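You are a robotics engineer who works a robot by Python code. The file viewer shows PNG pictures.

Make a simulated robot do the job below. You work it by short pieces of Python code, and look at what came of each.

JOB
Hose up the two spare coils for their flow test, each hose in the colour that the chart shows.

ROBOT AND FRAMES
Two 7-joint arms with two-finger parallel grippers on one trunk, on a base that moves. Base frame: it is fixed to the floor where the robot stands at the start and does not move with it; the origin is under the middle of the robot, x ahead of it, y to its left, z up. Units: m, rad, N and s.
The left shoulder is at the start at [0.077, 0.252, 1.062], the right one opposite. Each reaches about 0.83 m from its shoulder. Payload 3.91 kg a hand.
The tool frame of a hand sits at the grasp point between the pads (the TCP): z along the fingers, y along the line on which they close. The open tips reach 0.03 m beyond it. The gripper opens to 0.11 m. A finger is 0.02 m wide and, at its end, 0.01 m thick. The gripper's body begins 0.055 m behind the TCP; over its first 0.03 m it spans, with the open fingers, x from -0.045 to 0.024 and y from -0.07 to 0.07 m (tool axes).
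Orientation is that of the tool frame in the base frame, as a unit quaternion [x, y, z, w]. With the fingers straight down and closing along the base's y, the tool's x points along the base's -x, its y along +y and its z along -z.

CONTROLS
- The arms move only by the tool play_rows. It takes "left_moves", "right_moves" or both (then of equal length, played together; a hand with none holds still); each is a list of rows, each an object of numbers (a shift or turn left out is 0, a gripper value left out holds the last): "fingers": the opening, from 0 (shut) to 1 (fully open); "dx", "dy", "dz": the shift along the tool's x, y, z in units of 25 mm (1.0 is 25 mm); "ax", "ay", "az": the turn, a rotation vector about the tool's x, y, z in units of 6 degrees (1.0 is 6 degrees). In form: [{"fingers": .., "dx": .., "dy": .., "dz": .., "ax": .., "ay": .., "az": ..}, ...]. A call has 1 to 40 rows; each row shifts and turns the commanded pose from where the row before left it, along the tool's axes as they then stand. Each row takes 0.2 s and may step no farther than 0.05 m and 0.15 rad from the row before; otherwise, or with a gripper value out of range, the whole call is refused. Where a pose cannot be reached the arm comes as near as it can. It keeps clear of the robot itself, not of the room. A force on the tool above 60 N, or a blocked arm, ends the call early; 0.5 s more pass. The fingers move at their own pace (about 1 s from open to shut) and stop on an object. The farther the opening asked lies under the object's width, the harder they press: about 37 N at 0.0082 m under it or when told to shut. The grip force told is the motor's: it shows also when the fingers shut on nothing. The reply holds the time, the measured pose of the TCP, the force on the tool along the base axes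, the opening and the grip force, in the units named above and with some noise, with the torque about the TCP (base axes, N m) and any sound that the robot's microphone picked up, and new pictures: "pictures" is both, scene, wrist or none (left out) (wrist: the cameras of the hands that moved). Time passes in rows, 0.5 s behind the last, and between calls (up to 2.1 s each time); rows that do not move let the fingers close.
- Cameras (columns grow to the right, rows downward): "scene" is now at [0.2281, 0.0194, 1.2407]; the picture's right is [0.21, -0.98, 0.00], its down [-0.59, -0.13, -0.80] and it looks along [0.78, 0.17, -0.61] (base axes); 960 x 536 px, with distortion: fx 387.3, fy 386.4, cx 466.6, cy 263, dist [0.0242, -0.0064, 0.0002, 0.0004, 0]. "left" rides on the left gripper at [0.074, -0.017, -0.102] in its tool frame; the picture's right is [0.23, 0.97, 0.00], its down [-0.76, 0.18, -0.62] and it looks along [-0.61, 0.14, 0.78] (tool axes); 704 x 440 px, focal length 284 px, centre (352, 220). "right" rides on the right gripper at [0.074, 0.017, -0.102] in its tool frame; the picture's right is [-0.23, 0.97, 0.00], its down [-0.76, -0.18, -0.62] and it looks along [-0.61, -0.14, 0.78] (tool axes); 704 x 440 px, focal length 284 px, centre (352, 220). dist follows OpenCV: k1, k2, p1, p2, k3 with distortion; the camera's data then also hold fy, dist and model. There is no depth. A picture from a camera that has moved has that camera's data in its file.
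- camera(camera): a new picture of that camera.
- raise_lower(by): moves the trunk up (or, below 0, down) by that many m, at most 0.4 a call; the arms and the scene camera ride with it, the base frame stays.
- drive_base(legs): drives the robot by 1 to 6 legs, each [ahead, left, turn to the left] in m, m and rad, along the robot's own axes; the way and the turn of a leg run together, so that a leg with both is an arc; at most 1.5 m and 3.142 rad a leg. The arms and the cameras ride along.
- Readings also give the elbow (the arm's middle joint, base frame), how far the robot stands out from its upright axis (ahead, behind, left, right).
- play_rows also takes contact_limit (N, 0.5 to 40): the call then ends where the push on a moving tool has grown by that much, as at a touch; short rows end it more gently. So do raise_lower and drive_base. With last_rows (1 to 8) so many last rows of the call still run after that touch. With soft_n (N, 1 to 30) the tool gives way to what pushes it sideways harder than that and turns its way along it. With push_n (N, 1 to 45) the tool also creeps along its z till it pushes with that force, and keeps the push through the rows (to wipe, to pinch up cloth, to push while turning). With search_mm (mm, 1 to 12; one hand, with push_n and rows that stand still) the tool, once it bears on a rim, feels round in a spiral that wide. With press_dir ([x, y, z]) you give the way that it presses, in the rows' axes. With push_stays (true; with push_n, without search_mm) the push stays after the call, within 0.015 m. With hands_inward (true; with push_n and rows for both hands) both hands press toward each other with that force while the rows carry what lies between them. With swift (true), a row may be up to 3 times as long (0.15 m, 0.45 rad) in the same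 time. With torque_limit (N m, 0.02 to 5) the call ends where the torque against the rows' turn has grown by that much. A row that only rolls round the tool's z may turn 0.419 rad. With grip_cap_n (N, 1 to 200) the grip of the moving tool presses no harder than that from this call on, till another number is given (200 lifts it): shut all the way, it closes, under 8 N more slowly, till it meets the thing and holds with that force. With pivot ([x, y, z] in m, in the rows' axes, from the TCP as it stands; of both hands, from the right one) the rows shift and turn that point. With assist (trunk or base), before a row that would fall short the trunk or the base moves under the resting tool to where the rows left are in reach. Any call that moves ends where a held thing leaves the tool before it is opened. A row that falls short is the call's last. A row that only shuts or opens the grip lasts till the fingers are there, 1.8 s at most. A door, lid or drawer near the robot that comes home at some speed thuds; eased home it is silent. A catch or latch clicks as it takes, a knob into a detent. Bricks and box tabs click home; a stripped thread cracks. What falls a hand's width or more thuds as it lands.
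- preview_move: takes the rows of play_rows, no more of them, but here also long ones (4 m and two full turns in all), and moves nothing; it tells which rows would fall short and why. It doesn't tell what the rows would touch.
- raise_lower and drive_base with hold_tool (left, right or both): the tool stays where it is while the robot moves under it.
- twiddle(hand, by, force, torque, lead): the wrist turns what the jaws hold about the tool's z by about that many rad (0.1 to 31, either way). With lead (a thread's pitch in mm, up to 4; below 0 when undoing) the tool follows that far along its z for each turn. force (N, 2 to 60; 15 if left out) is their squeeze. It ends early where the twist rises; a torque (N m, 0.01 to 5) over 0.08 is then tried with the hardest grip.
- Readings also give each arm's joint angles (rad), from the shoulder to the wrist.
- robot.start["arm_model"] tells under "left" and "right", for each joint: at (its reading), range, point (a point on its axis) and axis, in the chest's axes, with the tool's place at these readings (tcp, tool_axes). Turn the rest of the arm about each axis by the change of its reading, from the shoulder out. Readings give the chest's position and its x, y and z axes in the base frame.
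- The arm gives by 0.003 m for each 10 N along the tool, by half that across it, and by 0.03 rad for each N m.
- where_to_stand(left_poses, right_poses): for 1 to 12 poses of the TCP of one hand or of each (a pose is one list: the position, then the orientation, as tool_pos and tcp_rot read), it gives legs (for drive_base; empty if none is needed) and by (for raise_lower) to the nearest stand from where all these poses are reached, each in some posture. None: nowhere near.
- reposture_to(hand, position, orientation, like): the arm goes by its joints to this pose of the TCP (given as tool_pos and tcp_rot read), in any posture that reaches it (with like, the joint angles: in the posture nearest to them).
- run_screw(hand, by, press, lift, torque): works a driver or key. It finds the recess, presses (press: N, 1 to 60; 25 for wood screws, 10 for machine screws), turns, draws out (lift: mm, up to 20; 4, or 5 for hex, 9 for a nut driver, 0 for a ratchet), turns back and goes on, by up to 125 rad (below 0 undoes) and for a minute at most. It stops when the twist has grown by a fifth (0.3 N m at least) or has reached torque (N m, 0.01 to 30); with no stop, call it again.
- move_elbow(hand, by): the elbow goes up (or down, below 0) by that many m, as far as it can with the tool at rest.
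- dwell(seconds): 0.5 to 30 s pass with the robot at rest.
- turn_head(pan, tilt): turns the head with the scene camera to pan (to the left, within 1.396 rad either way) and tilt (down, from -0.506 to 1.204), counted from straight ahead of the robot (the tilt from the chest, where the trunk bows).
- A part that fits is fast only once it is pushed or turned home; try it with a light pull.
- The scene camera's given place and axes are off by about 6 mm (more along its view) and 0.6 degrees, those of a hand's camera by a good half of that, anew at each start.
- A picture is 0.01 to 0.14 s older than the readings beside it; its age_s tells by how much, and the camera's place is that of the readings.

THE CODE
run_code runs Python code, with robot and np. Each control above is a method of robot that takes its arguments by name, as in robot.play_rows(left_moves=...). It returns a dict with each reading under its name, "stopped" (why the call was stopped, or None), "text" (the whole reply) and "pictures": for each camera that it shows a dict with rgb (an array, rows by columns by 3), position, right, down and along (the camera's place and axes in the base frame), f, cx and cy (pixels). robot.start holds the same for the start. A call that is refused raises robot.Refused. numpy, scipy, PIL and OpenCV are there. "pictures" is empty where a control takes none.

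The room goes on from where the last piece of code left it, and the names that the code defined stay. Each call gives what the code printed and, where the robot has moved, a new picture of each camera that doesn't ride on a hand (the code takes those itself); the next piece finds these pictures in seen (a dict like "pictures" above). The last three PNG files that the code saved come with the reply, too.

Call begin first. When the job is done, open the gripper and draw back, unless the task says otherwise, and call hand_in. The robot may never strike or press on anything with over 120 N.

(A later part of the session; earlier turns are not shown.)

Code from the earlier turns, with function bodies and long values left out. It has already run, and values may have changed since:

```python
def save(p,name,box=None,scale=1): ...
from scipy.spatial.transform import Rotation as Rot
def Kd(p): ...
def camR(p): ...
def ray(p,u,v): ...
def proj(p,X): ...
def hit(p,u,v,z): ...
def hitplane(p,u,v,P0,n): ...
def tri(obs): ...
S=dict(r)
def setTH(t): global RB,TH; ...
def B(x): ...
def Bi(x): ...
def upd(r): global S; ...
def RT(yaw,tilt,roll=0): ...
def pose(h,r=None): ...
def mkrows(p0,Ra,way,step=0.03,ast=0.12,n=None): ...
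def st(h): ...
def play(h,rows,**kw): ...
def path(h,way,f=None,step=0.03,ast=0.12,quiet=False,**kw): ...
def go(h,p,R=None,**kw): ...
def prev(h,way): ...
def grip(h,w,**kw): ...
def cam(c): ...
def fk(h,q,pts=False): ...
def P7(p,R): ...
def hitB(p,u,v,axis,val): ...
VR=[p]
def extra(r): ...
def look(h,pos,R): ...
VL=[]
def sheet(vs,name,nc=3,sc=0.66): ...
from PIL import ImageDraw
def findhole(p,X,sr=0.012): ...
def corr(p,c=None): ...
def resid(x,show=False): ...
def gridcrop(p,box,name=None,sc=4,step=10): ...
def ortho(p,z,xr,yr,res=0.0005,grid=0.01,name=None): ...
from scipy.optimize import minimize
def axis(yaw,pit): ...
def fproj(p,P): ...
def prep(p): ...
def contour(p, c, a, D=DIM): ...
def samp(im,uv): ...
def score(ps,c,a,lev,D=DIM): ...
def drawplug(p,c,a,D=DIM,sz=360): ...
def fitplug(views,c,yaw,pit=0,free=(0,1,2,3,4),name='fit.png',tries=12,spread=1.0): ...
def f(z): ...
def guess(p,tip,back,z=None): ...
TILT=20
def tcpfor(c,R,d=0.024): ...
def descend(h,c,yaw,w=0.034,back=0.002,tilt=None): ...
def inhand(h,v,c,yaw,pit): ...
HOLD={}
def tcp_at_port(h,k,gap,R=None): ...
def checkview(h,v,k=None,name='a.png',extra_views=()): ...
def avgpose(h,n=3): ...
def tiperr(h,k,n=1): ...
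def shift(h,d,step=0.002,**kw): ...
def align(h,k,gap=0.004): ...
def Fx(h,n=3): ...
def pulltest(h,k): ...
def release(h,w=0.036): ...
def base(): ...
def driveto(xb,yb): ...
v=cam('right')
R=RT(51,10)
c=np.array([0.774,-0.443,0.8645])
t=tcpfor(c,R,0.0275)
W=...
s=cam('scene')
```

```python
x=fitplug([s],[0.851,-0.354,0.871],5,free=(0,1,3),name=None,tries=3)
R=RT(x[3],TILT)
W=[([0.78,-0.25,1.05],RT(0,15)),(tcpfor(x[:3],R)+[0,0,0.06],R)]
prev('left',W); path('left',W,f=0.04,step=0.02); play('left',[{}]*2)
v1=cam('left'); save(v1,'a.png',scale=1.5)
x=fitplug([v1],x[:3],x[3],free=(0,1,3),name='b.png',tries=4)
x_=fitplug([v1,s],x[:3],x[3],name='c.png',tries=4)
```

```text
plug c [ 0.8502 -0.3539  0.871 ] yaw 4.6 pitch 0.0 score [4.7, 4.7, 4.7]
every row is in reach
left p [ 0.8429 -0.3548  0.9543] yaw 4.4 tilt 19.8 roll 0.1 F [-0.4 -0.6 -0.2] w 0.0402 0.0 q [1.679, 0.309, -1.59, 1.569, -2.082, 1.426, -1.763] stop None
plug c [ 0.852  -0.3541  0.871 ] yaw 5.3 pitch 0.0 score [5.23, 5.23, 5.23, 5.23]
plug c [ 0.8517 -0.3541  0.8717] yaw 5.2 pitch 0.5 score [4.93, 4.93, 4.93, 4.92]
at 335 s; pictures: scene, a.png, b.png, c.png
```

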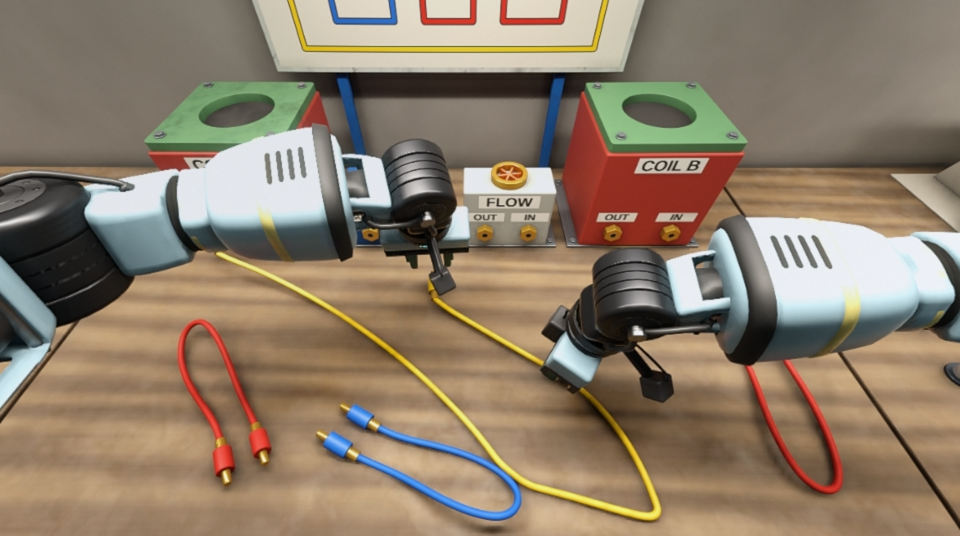

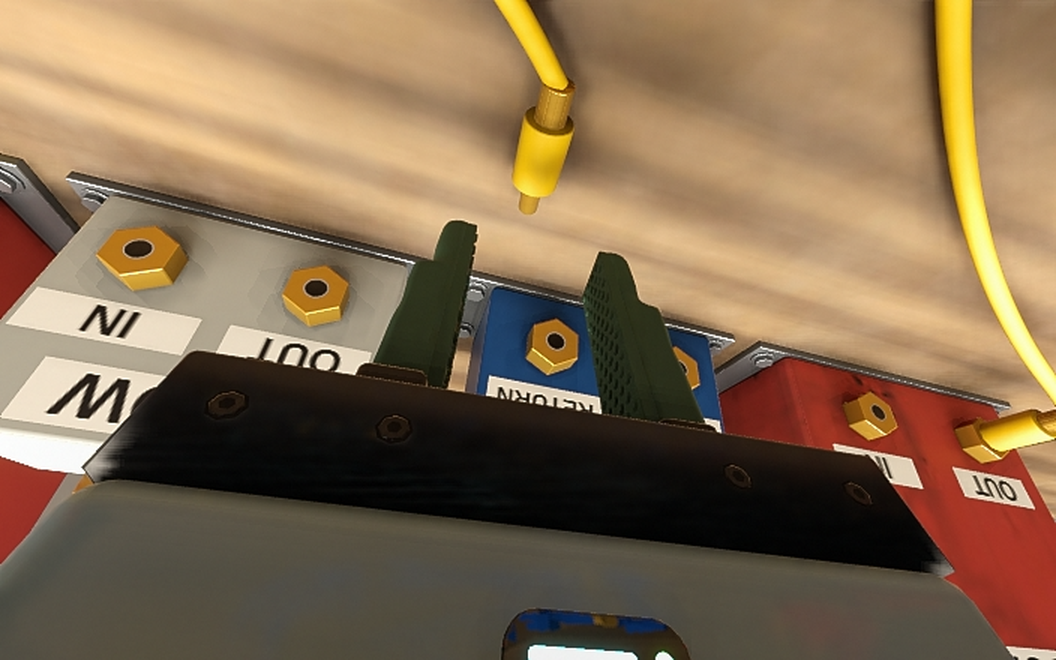

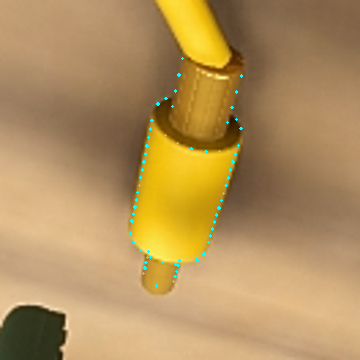

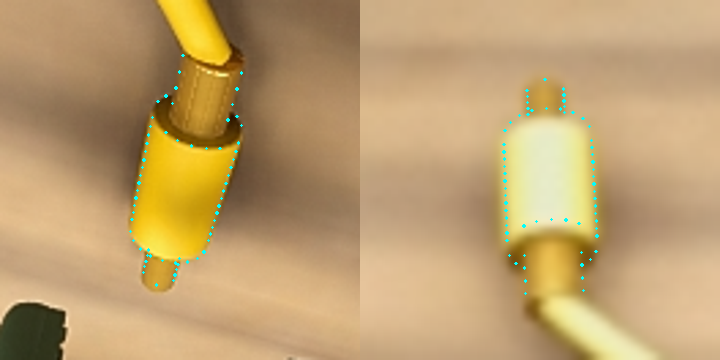

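```python
CT={}
for h,vs in(('left',VL),('right',VR)):
    Rs=[v['tool'][1].T@camR(v) for v in vs]; ts=[v['tool'][1].T@(v['position']-v['tool'][0]) for v in vs]
    CT[h]=(Rot.from_matrix(np.array(Rs)).mean().as_matrix(),np.mean(ts,0)); print(h,CT[h][1],np.std(ts,0))
_cam=cam
def cam(c):
    p=_cam(c)
    if c!='scene':
        Rt=camR(p)@CT[c][0].T; p['tool_read']=p['tool']; p['tool']=(np.array(p['position'])-Rt@CT[c][1],Rt)
    return p
print([k for k in robot.camera(camera='left').keys()])
v2=descend('left',x[:3],x[3])
grip('left',0)
v3=cam('left')
print(v3['tool'][0]-v3['tool_read'][0])
HOLD['left']=inhand('left',v3,[x[0],x[1],0.8705],x[3],0); print(HOLD)
checkview('left',v3)
grip('right',0.015); grip('right',0.04)
path('right',[([0.69,-0.55,0.98],RT(50,12)),([0.66,-0.82,1.12],RT(0,10))],step=0.02)
```

```text
left [ 0.0731 -0.0163 -0.1026] [0.0006 0.0007 0.0004]
right [ 0.0744  0.0179 -0.102 ] [0.001  0.0007 0.0007]
['stopped', 'text', 'taken', 'pictures']
  >> stopped in row 13 (left hand): the force on the tool changed by as much as was asked; the commanded pose now lies on the row's line, as far along as the tool got
touch z 0.8928
left p [ 0.8419 -0.3543  0.892 ] yaw 5.2 tilt 20.3 roll 0.0 F [ 0.3  0.9 -0.3] w 0.0338 0.0 q [1.588, 0.288, -1.651, 1.506, -2.178, 1.332, -1.73] stop None
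left p [ 0.8419 -0.3543  0.8921] yaw 5.1 tilt 20.5 roll -0.1 F [-0.5 -0.2 -0.1] w 0.0182 37.1 q [1.588, 0.288, -1.651, 1.506, -2.178, 1.33, -1.73] stop None
[ 0.0007 -0.0003 -0.0007]
{'left': (array([-0.0019,  0.    ,  0.023 ]), array([-0.9377,  0.    ,  0.3475]))}
right p [ 0.6979 -0.5352  0.8948] yaw 56.0 tilt 12.2 roll -0.1 F [0.4 0.2 0.2] w 0.0154 0.1 q [1.721, 0.728, -1.866, 2.089, -1.963, 1.103, -2.663] stop None
right p [ 0.6979 -0.5352  0.8948] yaw 56.0 tilt 12.2 roll -0.1 F [-0.4 -0.4 -0.1] w 0.0402 0.1 q [1.721, 0.728, -1.866, 2.089, -1.963, 1.103, -2.663] stop None
right p [ 0.6595 -0.8189  1.1203] yaw -0.2 tilt 9.8 roll -0.2 F [-0.4  1.1 -0.4] w 0.0402 0.1 q [2.107, 1.536, -1.518, 2.201, -1.496, 1.676, -2.468] stop None
at 346 s; pictures: scene, a.png
```

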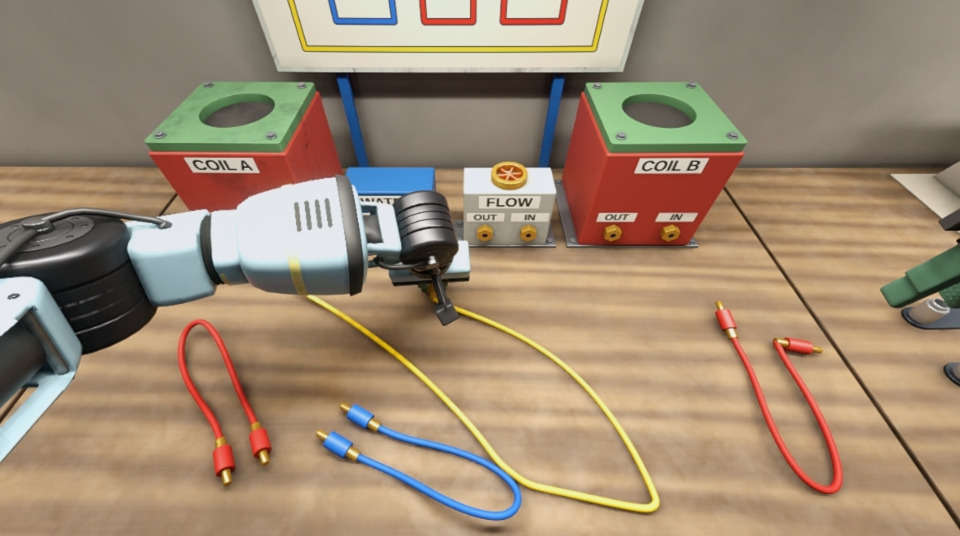

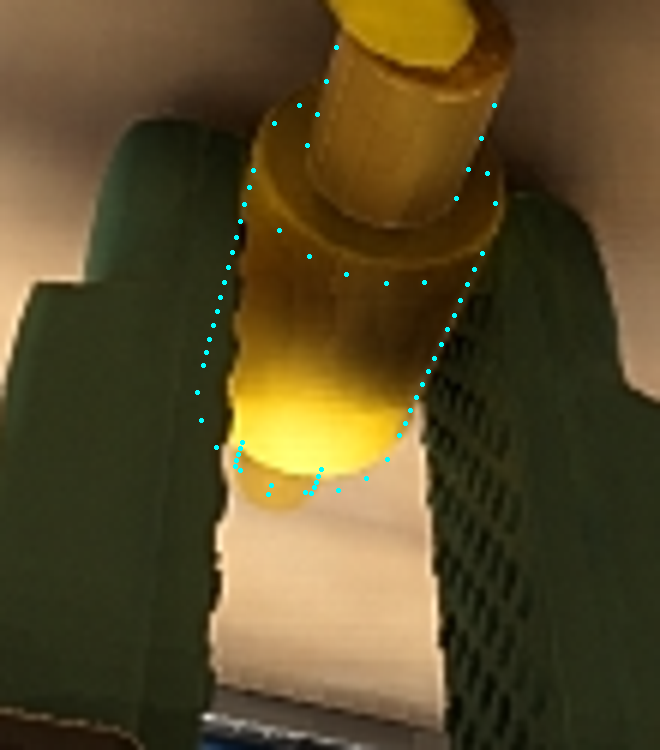

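```python
go('right',[0.62,-0.70,1.18],RT(0,5),step=0.02)
go('left',[0.84,-0.33,0.96],RT(0,20),step=0.008)
driveto(0.305,-0.62)
a=cam('scene')
go('left',[0.84,-0.50,0.96],RT(0,20),step=0.008)
driveto(0.305,-0.87)
st('left'); save(a,'a.png')
```

```text
right p [ 0.6206 -0.701   1.1804] yaw 0.2 tilt 5.1 roll -0.2 F [ 1.   0.3 -0.2] w 0.0402 0.0 q [2.246, 1.241, -1.452, 2.33, -1.206, 1.799, -2.005] stop None
left p [ 0.8405 -0.3288  0.9614] yaw -0.1 tilt 19.6 roll -0.3 F [-0.3  0.3  0.6] w 0.0182 37.4 q [1.681, 0.394, -1.599, 1.627, -2.058, 1.379, -1.855] stop None
base [ 0.3017 -0.6256 -0.003 ] None
left p [ 0.8402 -0.4974  0.9612] yaw -0.4 tilt 20.2 roll 0.1 F [1.6 0.2 0.6] w 0.0182 36.8 q [1.681, 0.555, -1.6, 1.719, -2.061, 1.349, -1.918] stop None
  >> stops so far: 1 | stopped in leg 1: the robot was blocked (the scanner: something stands in the base's way); the commanded pose is now the measured one
base [ 0.3028 -0.706  -0.001 ] stopped in leg 1: the robot was blocked (the scanner: something stands in the base's way); the commanded pose is now the measured one
left p [ 0.8417 -0.5741  0.9607] yaw -0.3 tilt 20.1 roll 0.2 F [ 1.3  0.2 -0.7] w 0.0182 37.2 q [1.681, 0.555, -1.602, 1.719, -2.061, 1.349, -1.918] stop stopped in leg 1: the robot was blocked (the scanner: something stands in the base's way); the commanded pose is now the measured one
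at 359 s; pictures: scene, a.png
```

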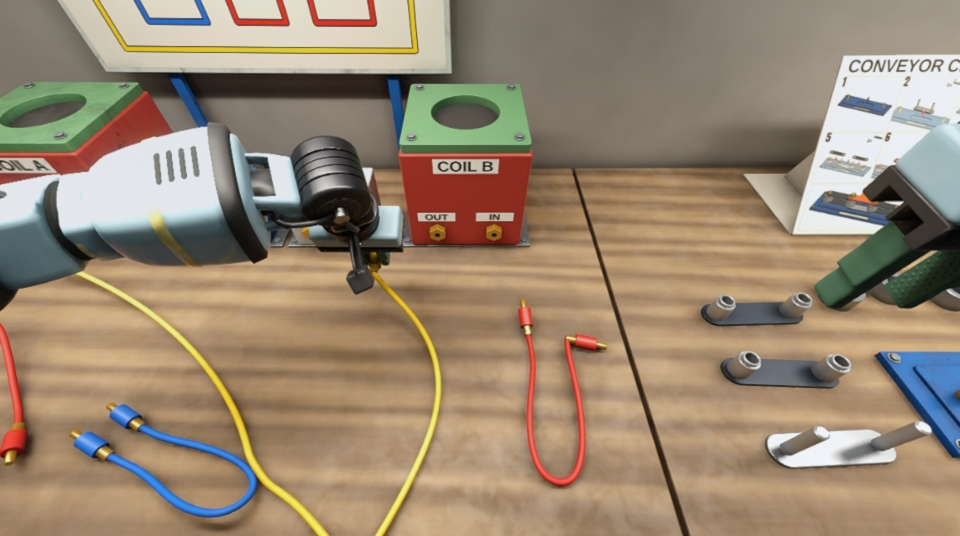

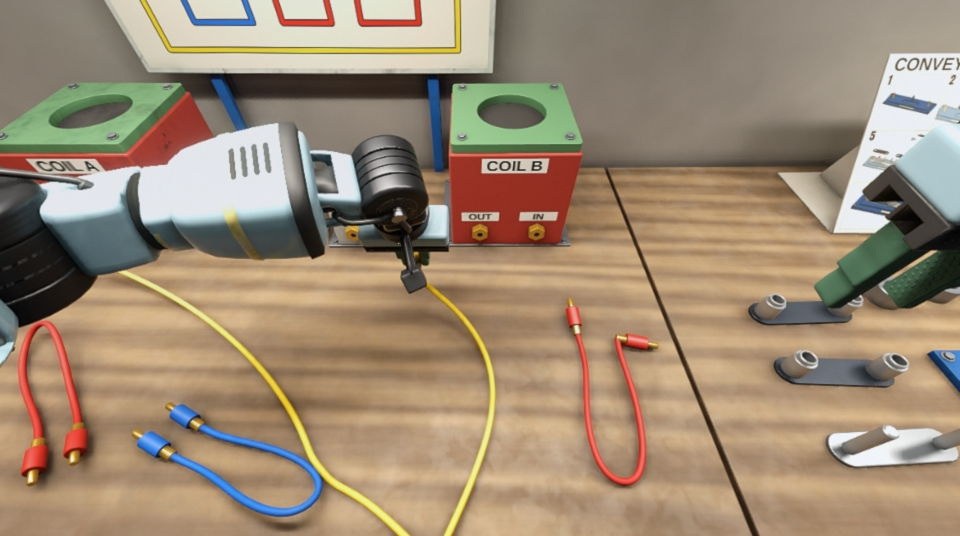

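```python
t=tcp_at_port('left','bi',0.02); print(t)
W=[([0.85,-0.70,0.96],RT(0,20)),(t+[0,0,0.01],RT(0,20)),(t+[0.045,0,0],RT(0,20))]
prev('left',W)
```

```text
[ 0.872  -0.7644  0.9265]
every row is in reach
at 359 s; pictures: scene
```

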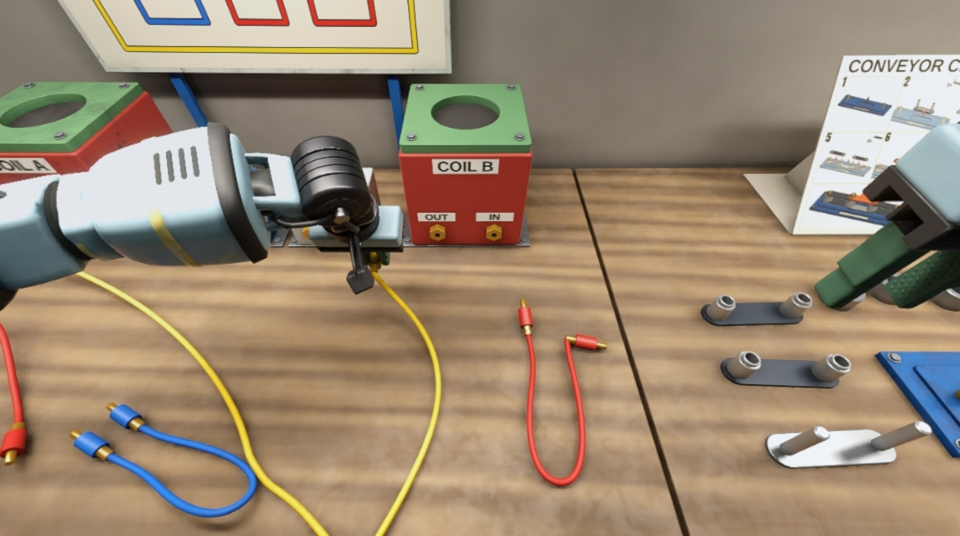

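```python
path('left',W[:1]+[(t,RT(0,20))],step=0.008); play('left',[{}]*2)
v5=cam('left'); save(v5,'b.png',scale=1.5)
def refit(h,v,free=(0,),show=True):
    # shift along the axis (0), height (1), pitch (2), lateral (3) of the held plug from its wrist picture
    q=prep(v); p,R=Bi(v['tool'][0]),RB.T@v['tool'][1]; ct,at=HOLD[h]; up=np.cross(at,[0,1,0]); up*=np.sign(-up[2])
    def un(z):
        x=np.zeros(4); x[list(free)]=z
        return ct+at*x[0]*0.001+up*x[1]*0.001+np.array([0,x[3]*0.001,0]), at*np.cos(x[2]*0.02)+up*np.sin(x[2]*0.02)
    best=None
    for z0 in(-3,-1.5,0,1.5,3):
        z=np.zeros(len(free)); z[0]=z0
        o=minimize(lambda z:-score([q],p+R@un(z)[0],R@un(z)[1],1),z,method='Nelder-Mead',options=dict(initial_simplex=np.vstack([z,z+np.eye(len(z))*0.7])))
        if best is None or o.fun<best.fun: best=o
    print('refit',best.x,best.fun); return un(best.x)
HOLD['left']=refit('left',v5,(0,3)); print(HOLD)
checkview('left',v5,'bi',extra_views=[v3])
```

```text
>> stops so far: 1
left p [ 0.8712 -0.7646  0.9279] yaw -0.2 tilt 20.0 roll 0.2 F [ 0.7 -0.5 -0.3] w 0.0182 36.4 q [1.632, -0.042, -1.621, 1.103, -2.077, 1.311, -1.916] stop None
  >> stops so far: 1
refit [-1.9077  0.0329] -3.8979640007019043
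{'left': (array([-0.0001,  0.    ,  0.0223]), array([-0.9377,  0.    ,  0.3475]))}
tip - port [-0.0217 -0.001   0.0002]
at 365 s; pictures: scene, b.png, a.png
```

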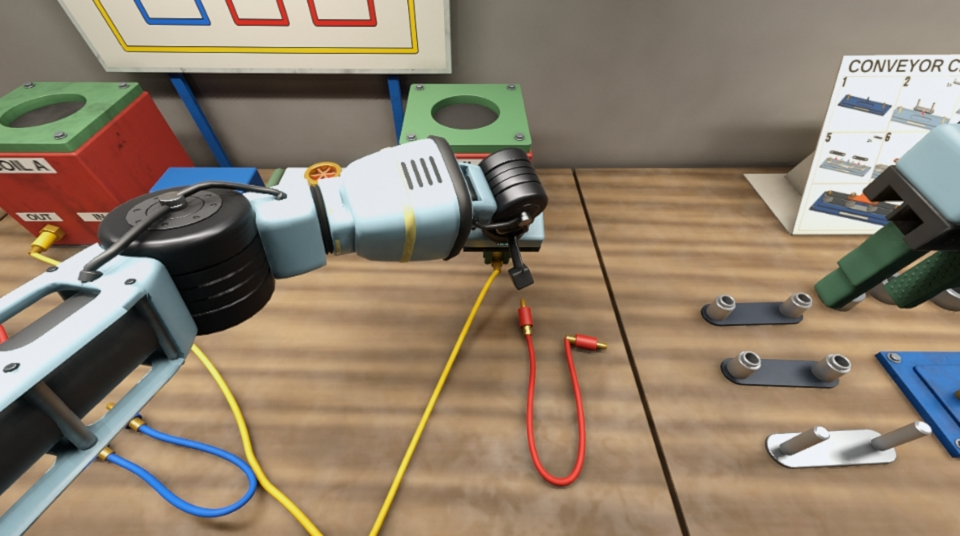

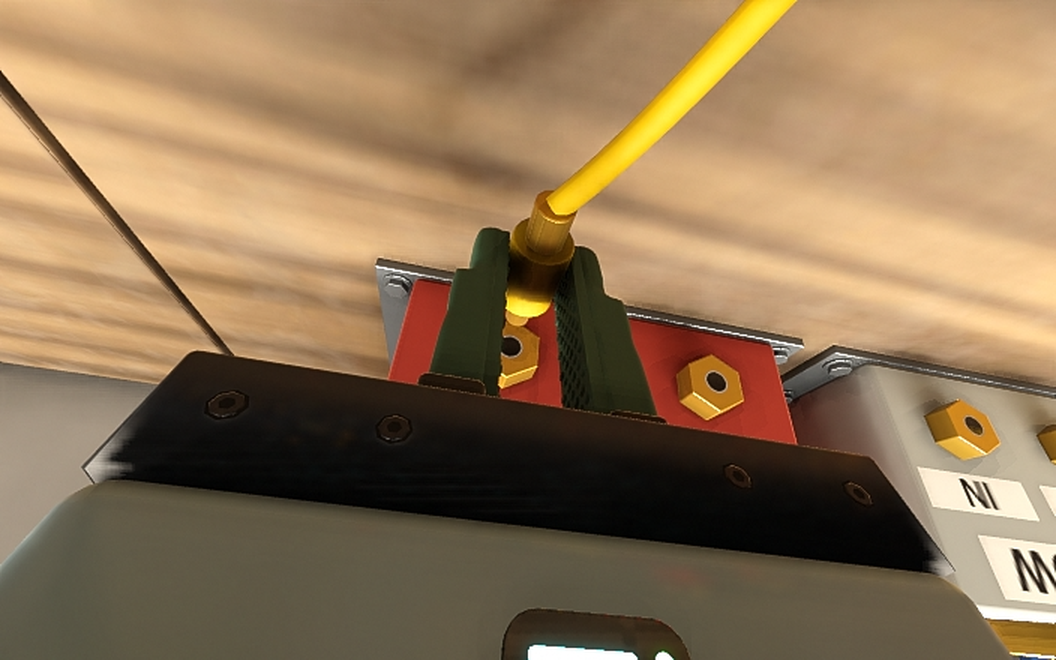

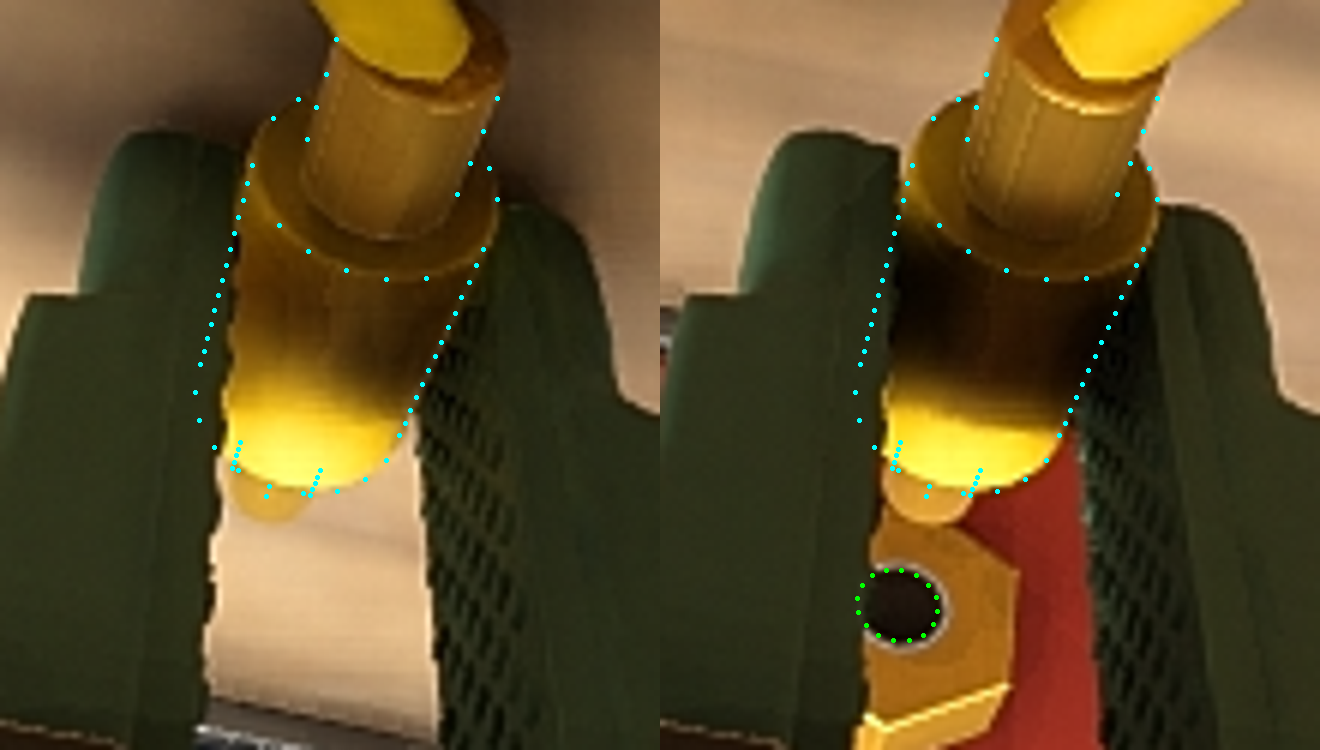

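```python
def extra(r):
    ls=[l for l in r['text'].split('\n') if not l.startswith(('left_','right_','time_s','trunk travel','robot x','stands out','chest','head pan','left joints allow','right joints allow','stops so far'))]
    if ls: print('  >>',' | '.join(ls)[:230])
def insert(h,k):
    align(h,k)
    r=shift(h,[0.024,0,0],0.001,contact_limit=7)
    e=tiperr(h,k,2); print('first stop',e,Bi(S[h+'_wrist_force']).round(1))
    snap='snap' in r['text']
    if e[0]<0.007: print('NOT IN HOLE'); return False
    for i in range(6):
        if snap: break
        r=shift(h,[0.003,0,0],0.001); F=Bi(S[h+'_wrist_force'])
        print(tiperr(h,k),F.round(1),S[h+'_gripper_width'])
        snap='snap' in r['text']
        if F[0]<-26: break
    if snap:
        F=Fx(h)
        if F[0]>-12: shift(h,[(12+F[0])*0.0003+0.0005,0,0],0.001)
        print('seated',tiperr(h,k,2),Fx(h).round(1))
    return snap
ok=insert('left','bi')
if ok: pulltest('left','bi')
v6=cam('left'); checkview('left',v6,'bi')
```

```text
aligned [-0.0038 -0.0003  0.0008]
  >> stopped in row 13 (left hand): the force on the tool changed by as much as was asked; the commanded pose now lies on the row's line, as far along as the tool got
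first stop [0.0058 0.0012 0.001 ] [ 0.4  2.5 -0.7]
NOT IN HOLE
tip - port [ 0.0052  0.0015 -0.0001]
at 373 s; pictures: scene, a.png
```

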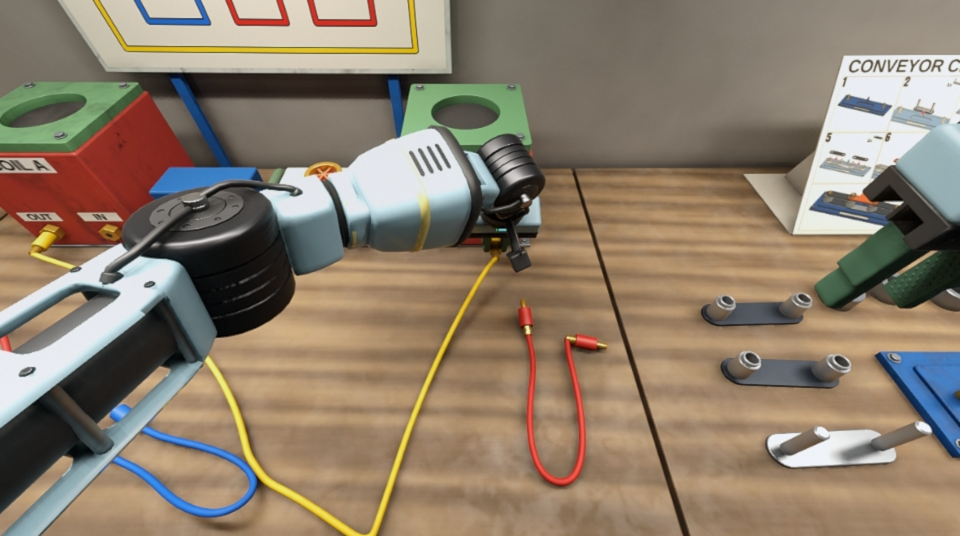

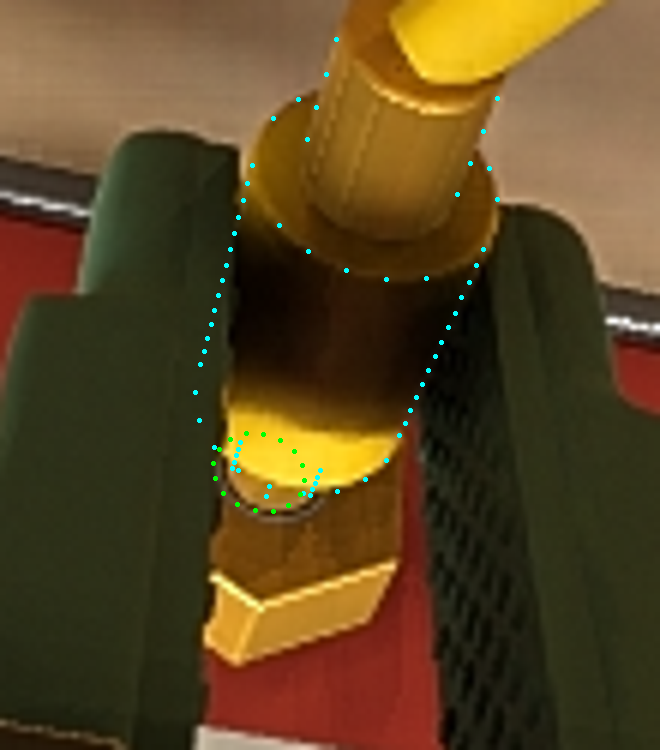

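```python
def seat(h,k):
    snap=False
    for i in range(9):
        r=shift(h,[0.003,0,0],0.001); F=Bi(S[h+'_wrist_force'])
        print(tiperr(h,k),F.round(1),S[h+'_gripper_width'])
        snap='snap' in r['text']
        if snap or F[0]<-26: break
    if snap:
        F=Fx(h)
        if F[0]>-12: shift(h,[(12+F[0])*0.0003+0.0005,0,0],0.001)
        print('seated',tiperr(h,k,2),Fx(h).round(1))
    return snap
def insert(h,k):
    align(h,k)
    r=shift(h,[0.018,0,0],0.001,contact_limit=8)
    e=tiperr(h,k,2); print('first stop',e,Bi(S[h+'_wrist_force']).round(1))
    if e[0]<0.004: print('NOT IN HOLE'); return False
    return seat(h,k)
ok=seat('left','bi')
if ok: pulltest('left','bi')
v6=cam('left'); checkview('left',v6,'bi')
```

```text
[0.0082 0.     0.0005] [-2.8  4.4 -0.4] 0.0182
[0.0095 0.002  0.0005] [-3.1  3.8  1. ] 0.0182
[0.0097 0.0012 0.0011] [-5.6  4.1 -0.1] 0.0182
[0.0131 0.0011 0.0012] [-9.   5.4  0. ] 0.0182
[ 0.0131 -0.0003  0.0013] [-14.3   6.1   4.3] 0.0182
  >> heard: snap
[0.0172 0.0013 0.0008] [-14.    5.9   0.2] 0.0182
seated [0.0172 0.0013 0.0008] [-13.7   6.7   0.4]
pull [ 4.4  3.8 -0.1] [0.0172 0.0013 0.0008]
tip - port [0.0176 0.0006 0.0015]
at 387 s; pictures: scene, a.png
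```

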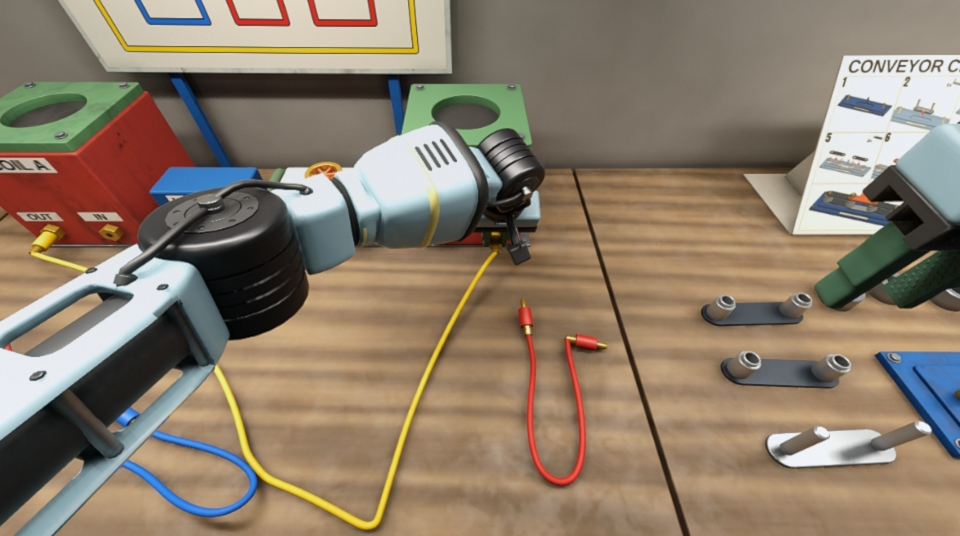

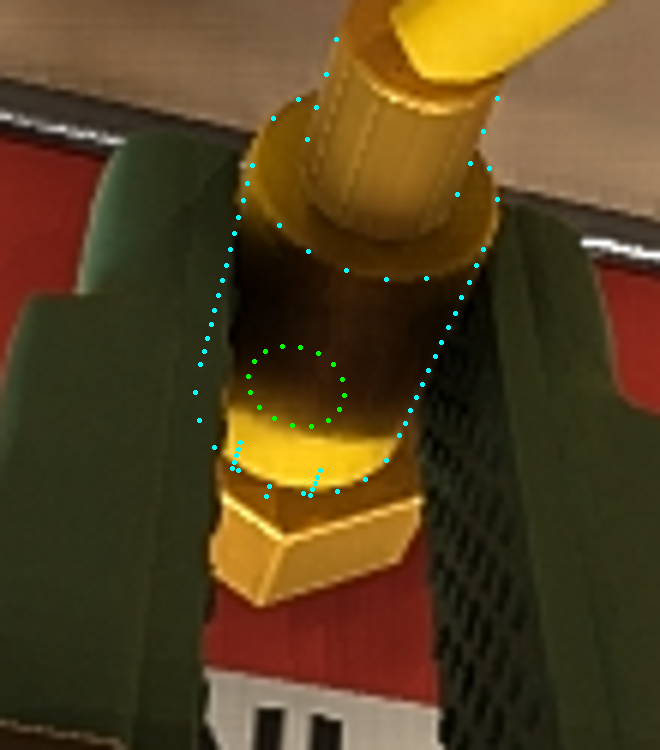

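```python
release('left')
va=cam('left')
c=np.array([0.786,-0.81,0.871]); R=RT(0,TILT)
W=[(tcpfor(c,R)+[0,0,0.07],R)]
prev('left',W); path('left',W,f=0.04,step=0.02); play('left',[{}]*2)
v1=cam('left'); sheet([va,v1],'a.png',2,1)
x=fitplug([v1],c,0,free=(0,1,3),name='b.png',tries=5)
```

```text
left p [ 0.911  -0.7638  0.9275] yaw 0.3 tilt 19.8 roll 0.1 F [0.3 1.4 0.1] w 0.0363 0.0 q [1.635, -0.136, -1.602, 0.831, -2.028, 1.25, -2.082] stop None
left p [ 0.8706 -0.7637  1.0369] yaw -0.1 tilt 19.9 roll 0.2 F [-1.1 -0.7 -0.2] w 0.0363 0.1 q [1.806, -0.009, -1.534, 1.194, -1.948, 1.47, -1.927] stop None
every row is in reach
left p [ 0.7782 -0.8095  0.9644] yaw 0.3 tilt 20.0 roll -0.4 F [-0.2 -0.2 -0.1] w 0.0404 0.1 q [1.695, -0.066, -1.637, 1.417, -2.061, 1.47, -1.606] stop None
plug c [ 0.7853 -0.807   0.871 ] yaw 5.2 pitch 0.0 score [4.98, 4.98, 4.98, 4.98]
at 393 s; pictures: scene, a.png, b.png
```

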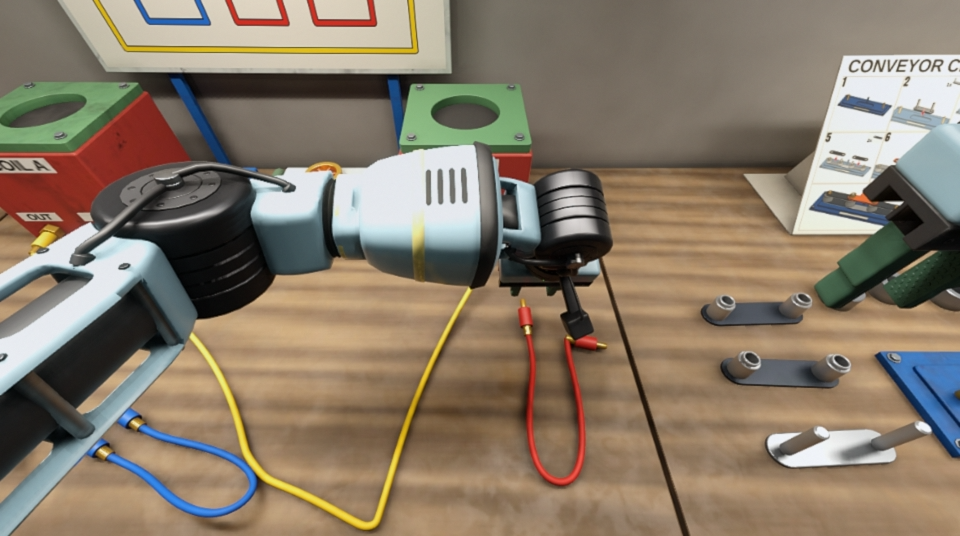

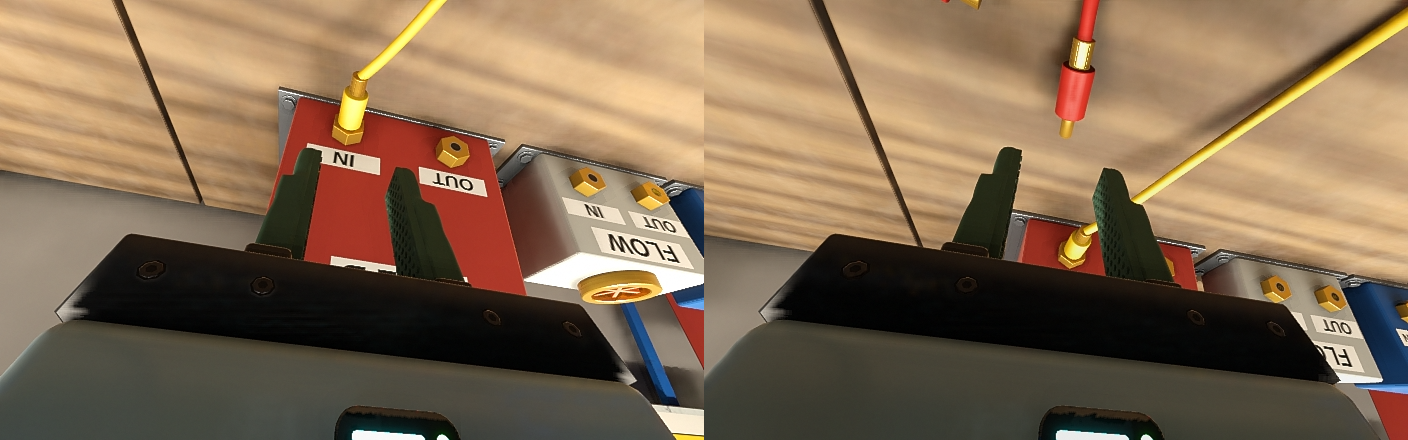

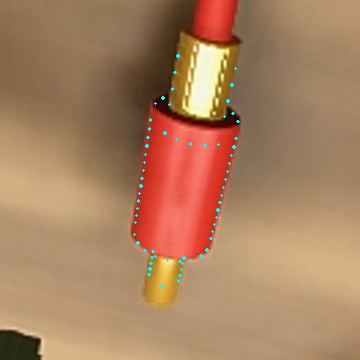

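```python
s=cam('scene')
v1b=look('left',[0.80,-0.76,0.96],RT(-25,15))
x=fitplug([v1,v1b,s],x[:3],x[3],8,name='a.png',tries=6)
x_=fitplug([v1],x[:3],x[3],x[4],free=(0,1,3,4),name='b.png',tries=6)
```

```text
plug c [ 0.7839 -0.8072  0.8721] yaw 5.0 pitch 16.6 score [5.28, 5.28, 5.28, 5.28]
plug c [ 0.7841 -0.8073  0.8721] yaw 3.8 pitch 19.1 score [5.43, 5.42, 5.42, 5.42]
at 395 s; pictures: scene, a.png, b.png
```

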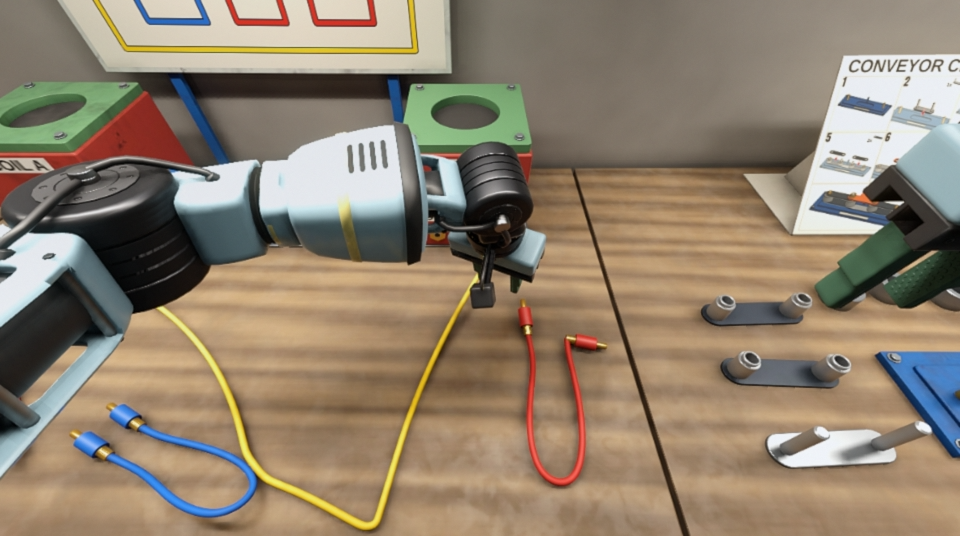

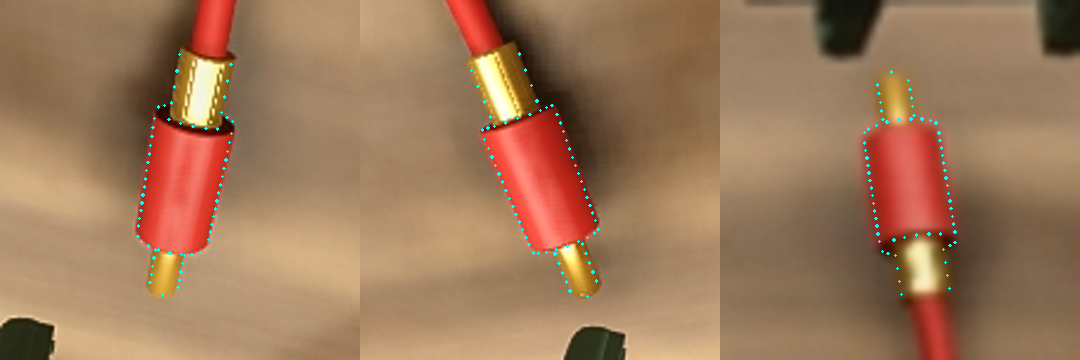

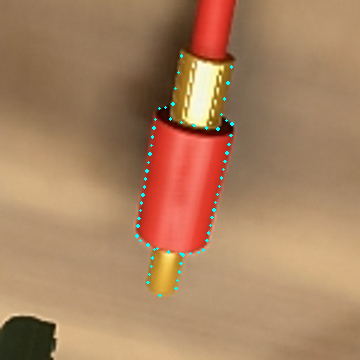

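```python
def descend2(h,x,tilt,w=0.034,back=0.002):
    yaw,pit=x[3],x[4]; R=RT(yaw,tilt); c=np.array(x[:3])-axis(yaw,pit)*back
    zt=0.8605+0.03*np.cos(np.radians(tilt))+0.01*np.sin(np.radians(tilt))
    t=tcpfor(c,R,(zt-c[2])/np.cos(np.radians(tilt)))
    go(h,t+[0,0,0.024],R,f=w,quiet=True,step=0.015); play(h,[{}]*2)
    r=go(h,t+[0,0,-0.005],R,step=0.002,contact_limit=3,quiet=True)
    p,_=pose(h); print('touch z',p[2],'expected',zt)
    go(h,[t[0],t[1],p[2]+0.0006],R)
    return cam(h)
x[4]=17.5; x[2]=0.8728
v2=descend2('left',x,34)
x2=fitplug([v1,v1b,v2],x[:3],x[3],x[4],name='b.png',tries=4,spread=0.5)
grip('left',0)
v3=cam('left')
HOLD['left']=inhand('left',v3,x[:3],x[3],x[4]); print(HOLD)
checkview('left',v3,extra_views=[v2])
```

```text
>> stopped in row 16 (left hand): the force on the tool changed by as much as was asked; the commanded pose now lies on the row's line, as far along as the tool got
touch z 0.8911 expected 0.8909630562113589
left p [ 0.7713 -0.8097  0.8906] yaw 5.0 tilt 34.1 roll 0.3 F [-0.6 -0.5  0.6] w 0.0344 0.1 q [1.562, -0.113, -1.801, 1.435, -2.424, 1.457, -1.342] stop None
plug c [ 0.7832 -0.8068  0.874 ] yaw 4.2 pitch 11.9 score [5.04, 5.04, 5.04, 5.04]
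left p [ 0.7712 -0.8097  0.8906] yaw 5.0 tilt 33.9 roll -0.2 F [0.4 0.8 0.3] w 0.0184 36.8 q [1.56, -0.108, -1.799, 1.44, -2.426, 1.452, -1.337] stop None
{'left': (array([-0.0011,  0.    ,  0.0216]), array([-0.9591,  0.    ,  0.2832]))}
at 402 s; pictures: scene, b.png, a.png
```

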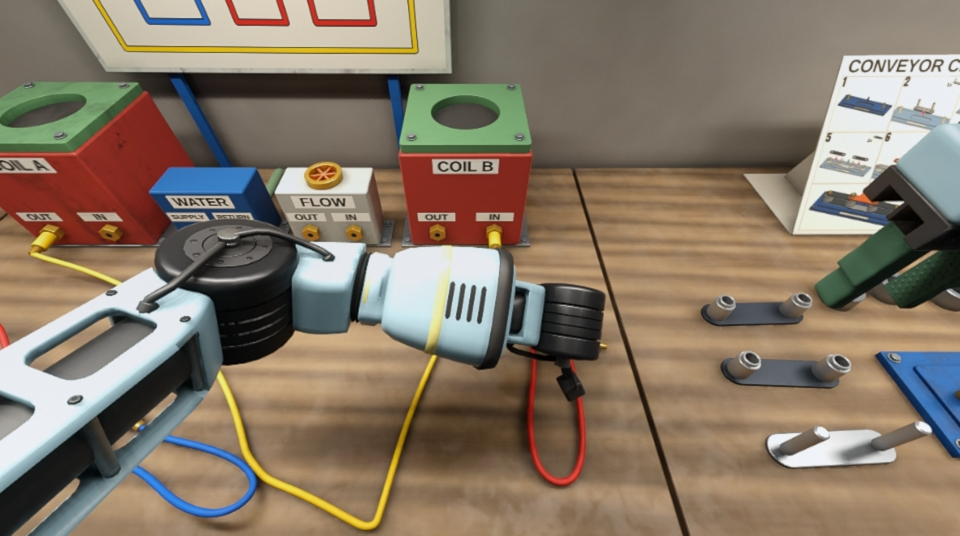

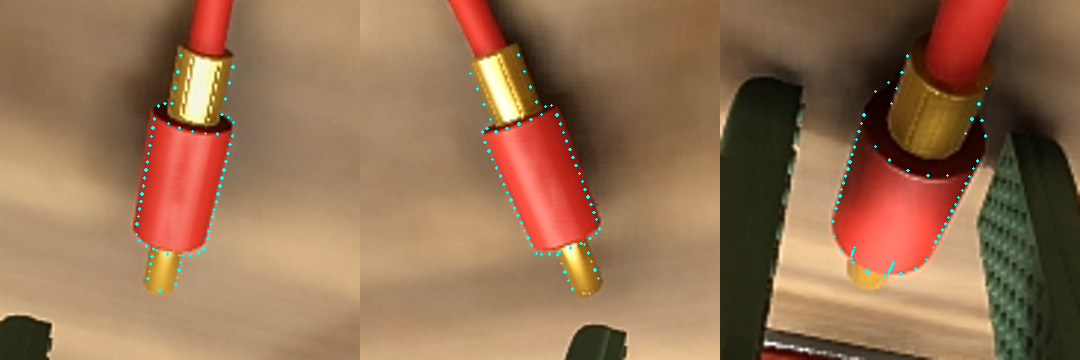

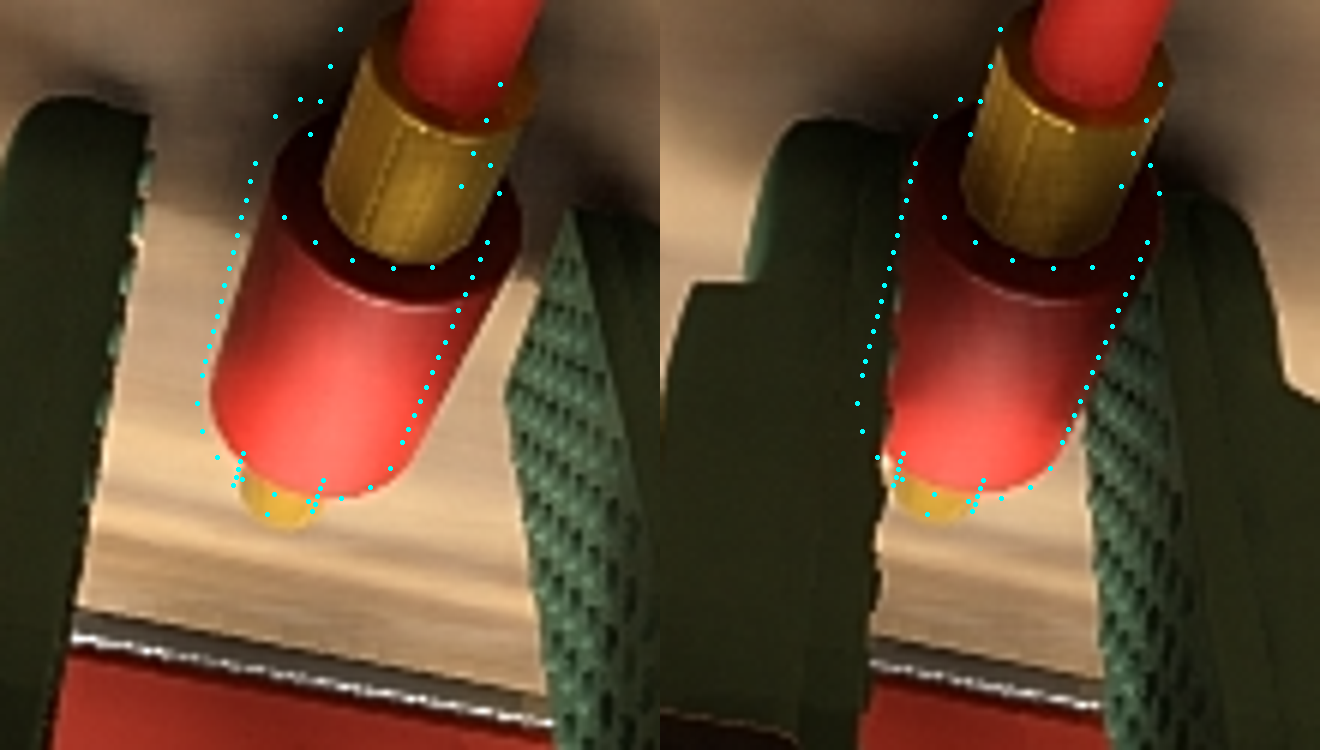

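```python
Hsave=HOLD['left']
HOLD['left']=(np.array([-0.0001,0,0.0223]),np.array([-0.9377,0,0.3475]))
ct,at=refit('left',v5,(0,2,3)); print('yellow ref rel',np.degrees(np.arcsin(at[2])),ct)
HOLD['left']=Hsave
ct,at=refit('left',v3,(0,2,3)); print('red rel',np.degrees(np.arcsin(at[2])),ct)
W=[([0.77,-0.80,0.97],RT(5,30)),([0.77,-0.78,1.12],RT(5,20)),([0.77,-0.72,1.22],RT(10,20))]
prev('left',W); path('left',W,step=0.012,ast=0.05)
W=[([0.77,-0.62,1.24],RT(75,20))]
prev('left',W); path('left',W,step=0.012,ast=0.05)
r=upd(robot.turn_head(pan=0.2,tilt=0.6))
```

```text
refit [-0.2986 -0.806  -0.0287] -3.9215285778045654
yellow ref rel 21.25812172628585 [ 0.0002 -0.      0.0222]
refit [ 2.3274 -1.7938  0.2039] -3.9996249675750732
red rel 18.508741884140804 [-0.0034  0.0002  0.0223]
every row is in reach
left p [ 0.7711 -0.7211  1.2212] yaw 10.0 tilt 19.8 roll 0.5 F [ 0.3  0.3 -0.6] w 0.0184 37.0 q [2.217, 0.145, -1.473, 1.562, -1.555, 1.74, -1.559] stop None
every row is in reach
left p [ 0.7697 -0.6203  1.2393] yaw 74.8 tilt 20.0 roll -0.2 F [-0.8 -0.1 -2.8] w 0.0184 37.2 q [2.487, 0.218, -1.848, 1.482, -1.166, 1.798, -0.691] stop None
at 415 s; pictures: scene
```

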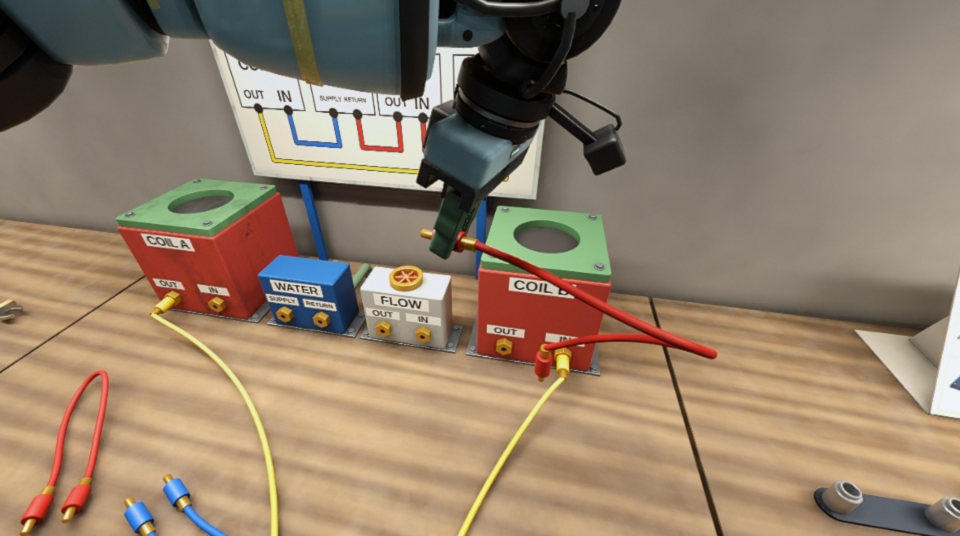

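```python
play('left',[{}]*3)
s=cam('scene'); v4=cam('left'); pa,Ra=avgpose('left',4)
q=prep(s)
ct,at=Hsave
def toolpts(q,p,R,pts): return fproj(q,np.array(pts)@R.T+p)
m=toolpts(q,pa,Ra,[[0,0,0.022]])[0]; box=(int(m[0])-50,int(m[1])-45,int(m[0])+50,int(m[1])+35)
im=gridcrop(s,box,None,10); d=ImageDraw.Draw(im)
def dot(d,uv,box,sc,col,r=3):
    x,y=(uv[0]-box[0]+0.5)*sc,(uv[1]-box[1]+0.5)*sc; d.ellipse((x-r,y-r,x+r,y+r),fill=col)
for uv in toolpts(q,pa,Ra,[[sx*0.01,sy*0.019,z] for sx in(-1,1) for sy in(-1,1) for z in(0.03,0.02,0.01)]): dot(d,uv,box,10,(255,255,0))
for uv in toolpts(q,pa,Ra,[ct+at*s_ for s_ in(-0.029,-0.015,0.015,0.032)]): dot(d,uv,box,10,(0,255,255))
im.save('a.png')
checkview('left',v4,name='b.png',extra_views=[v3])
```

```text
at 417 s; pictures: scene, a.png, b.png
```

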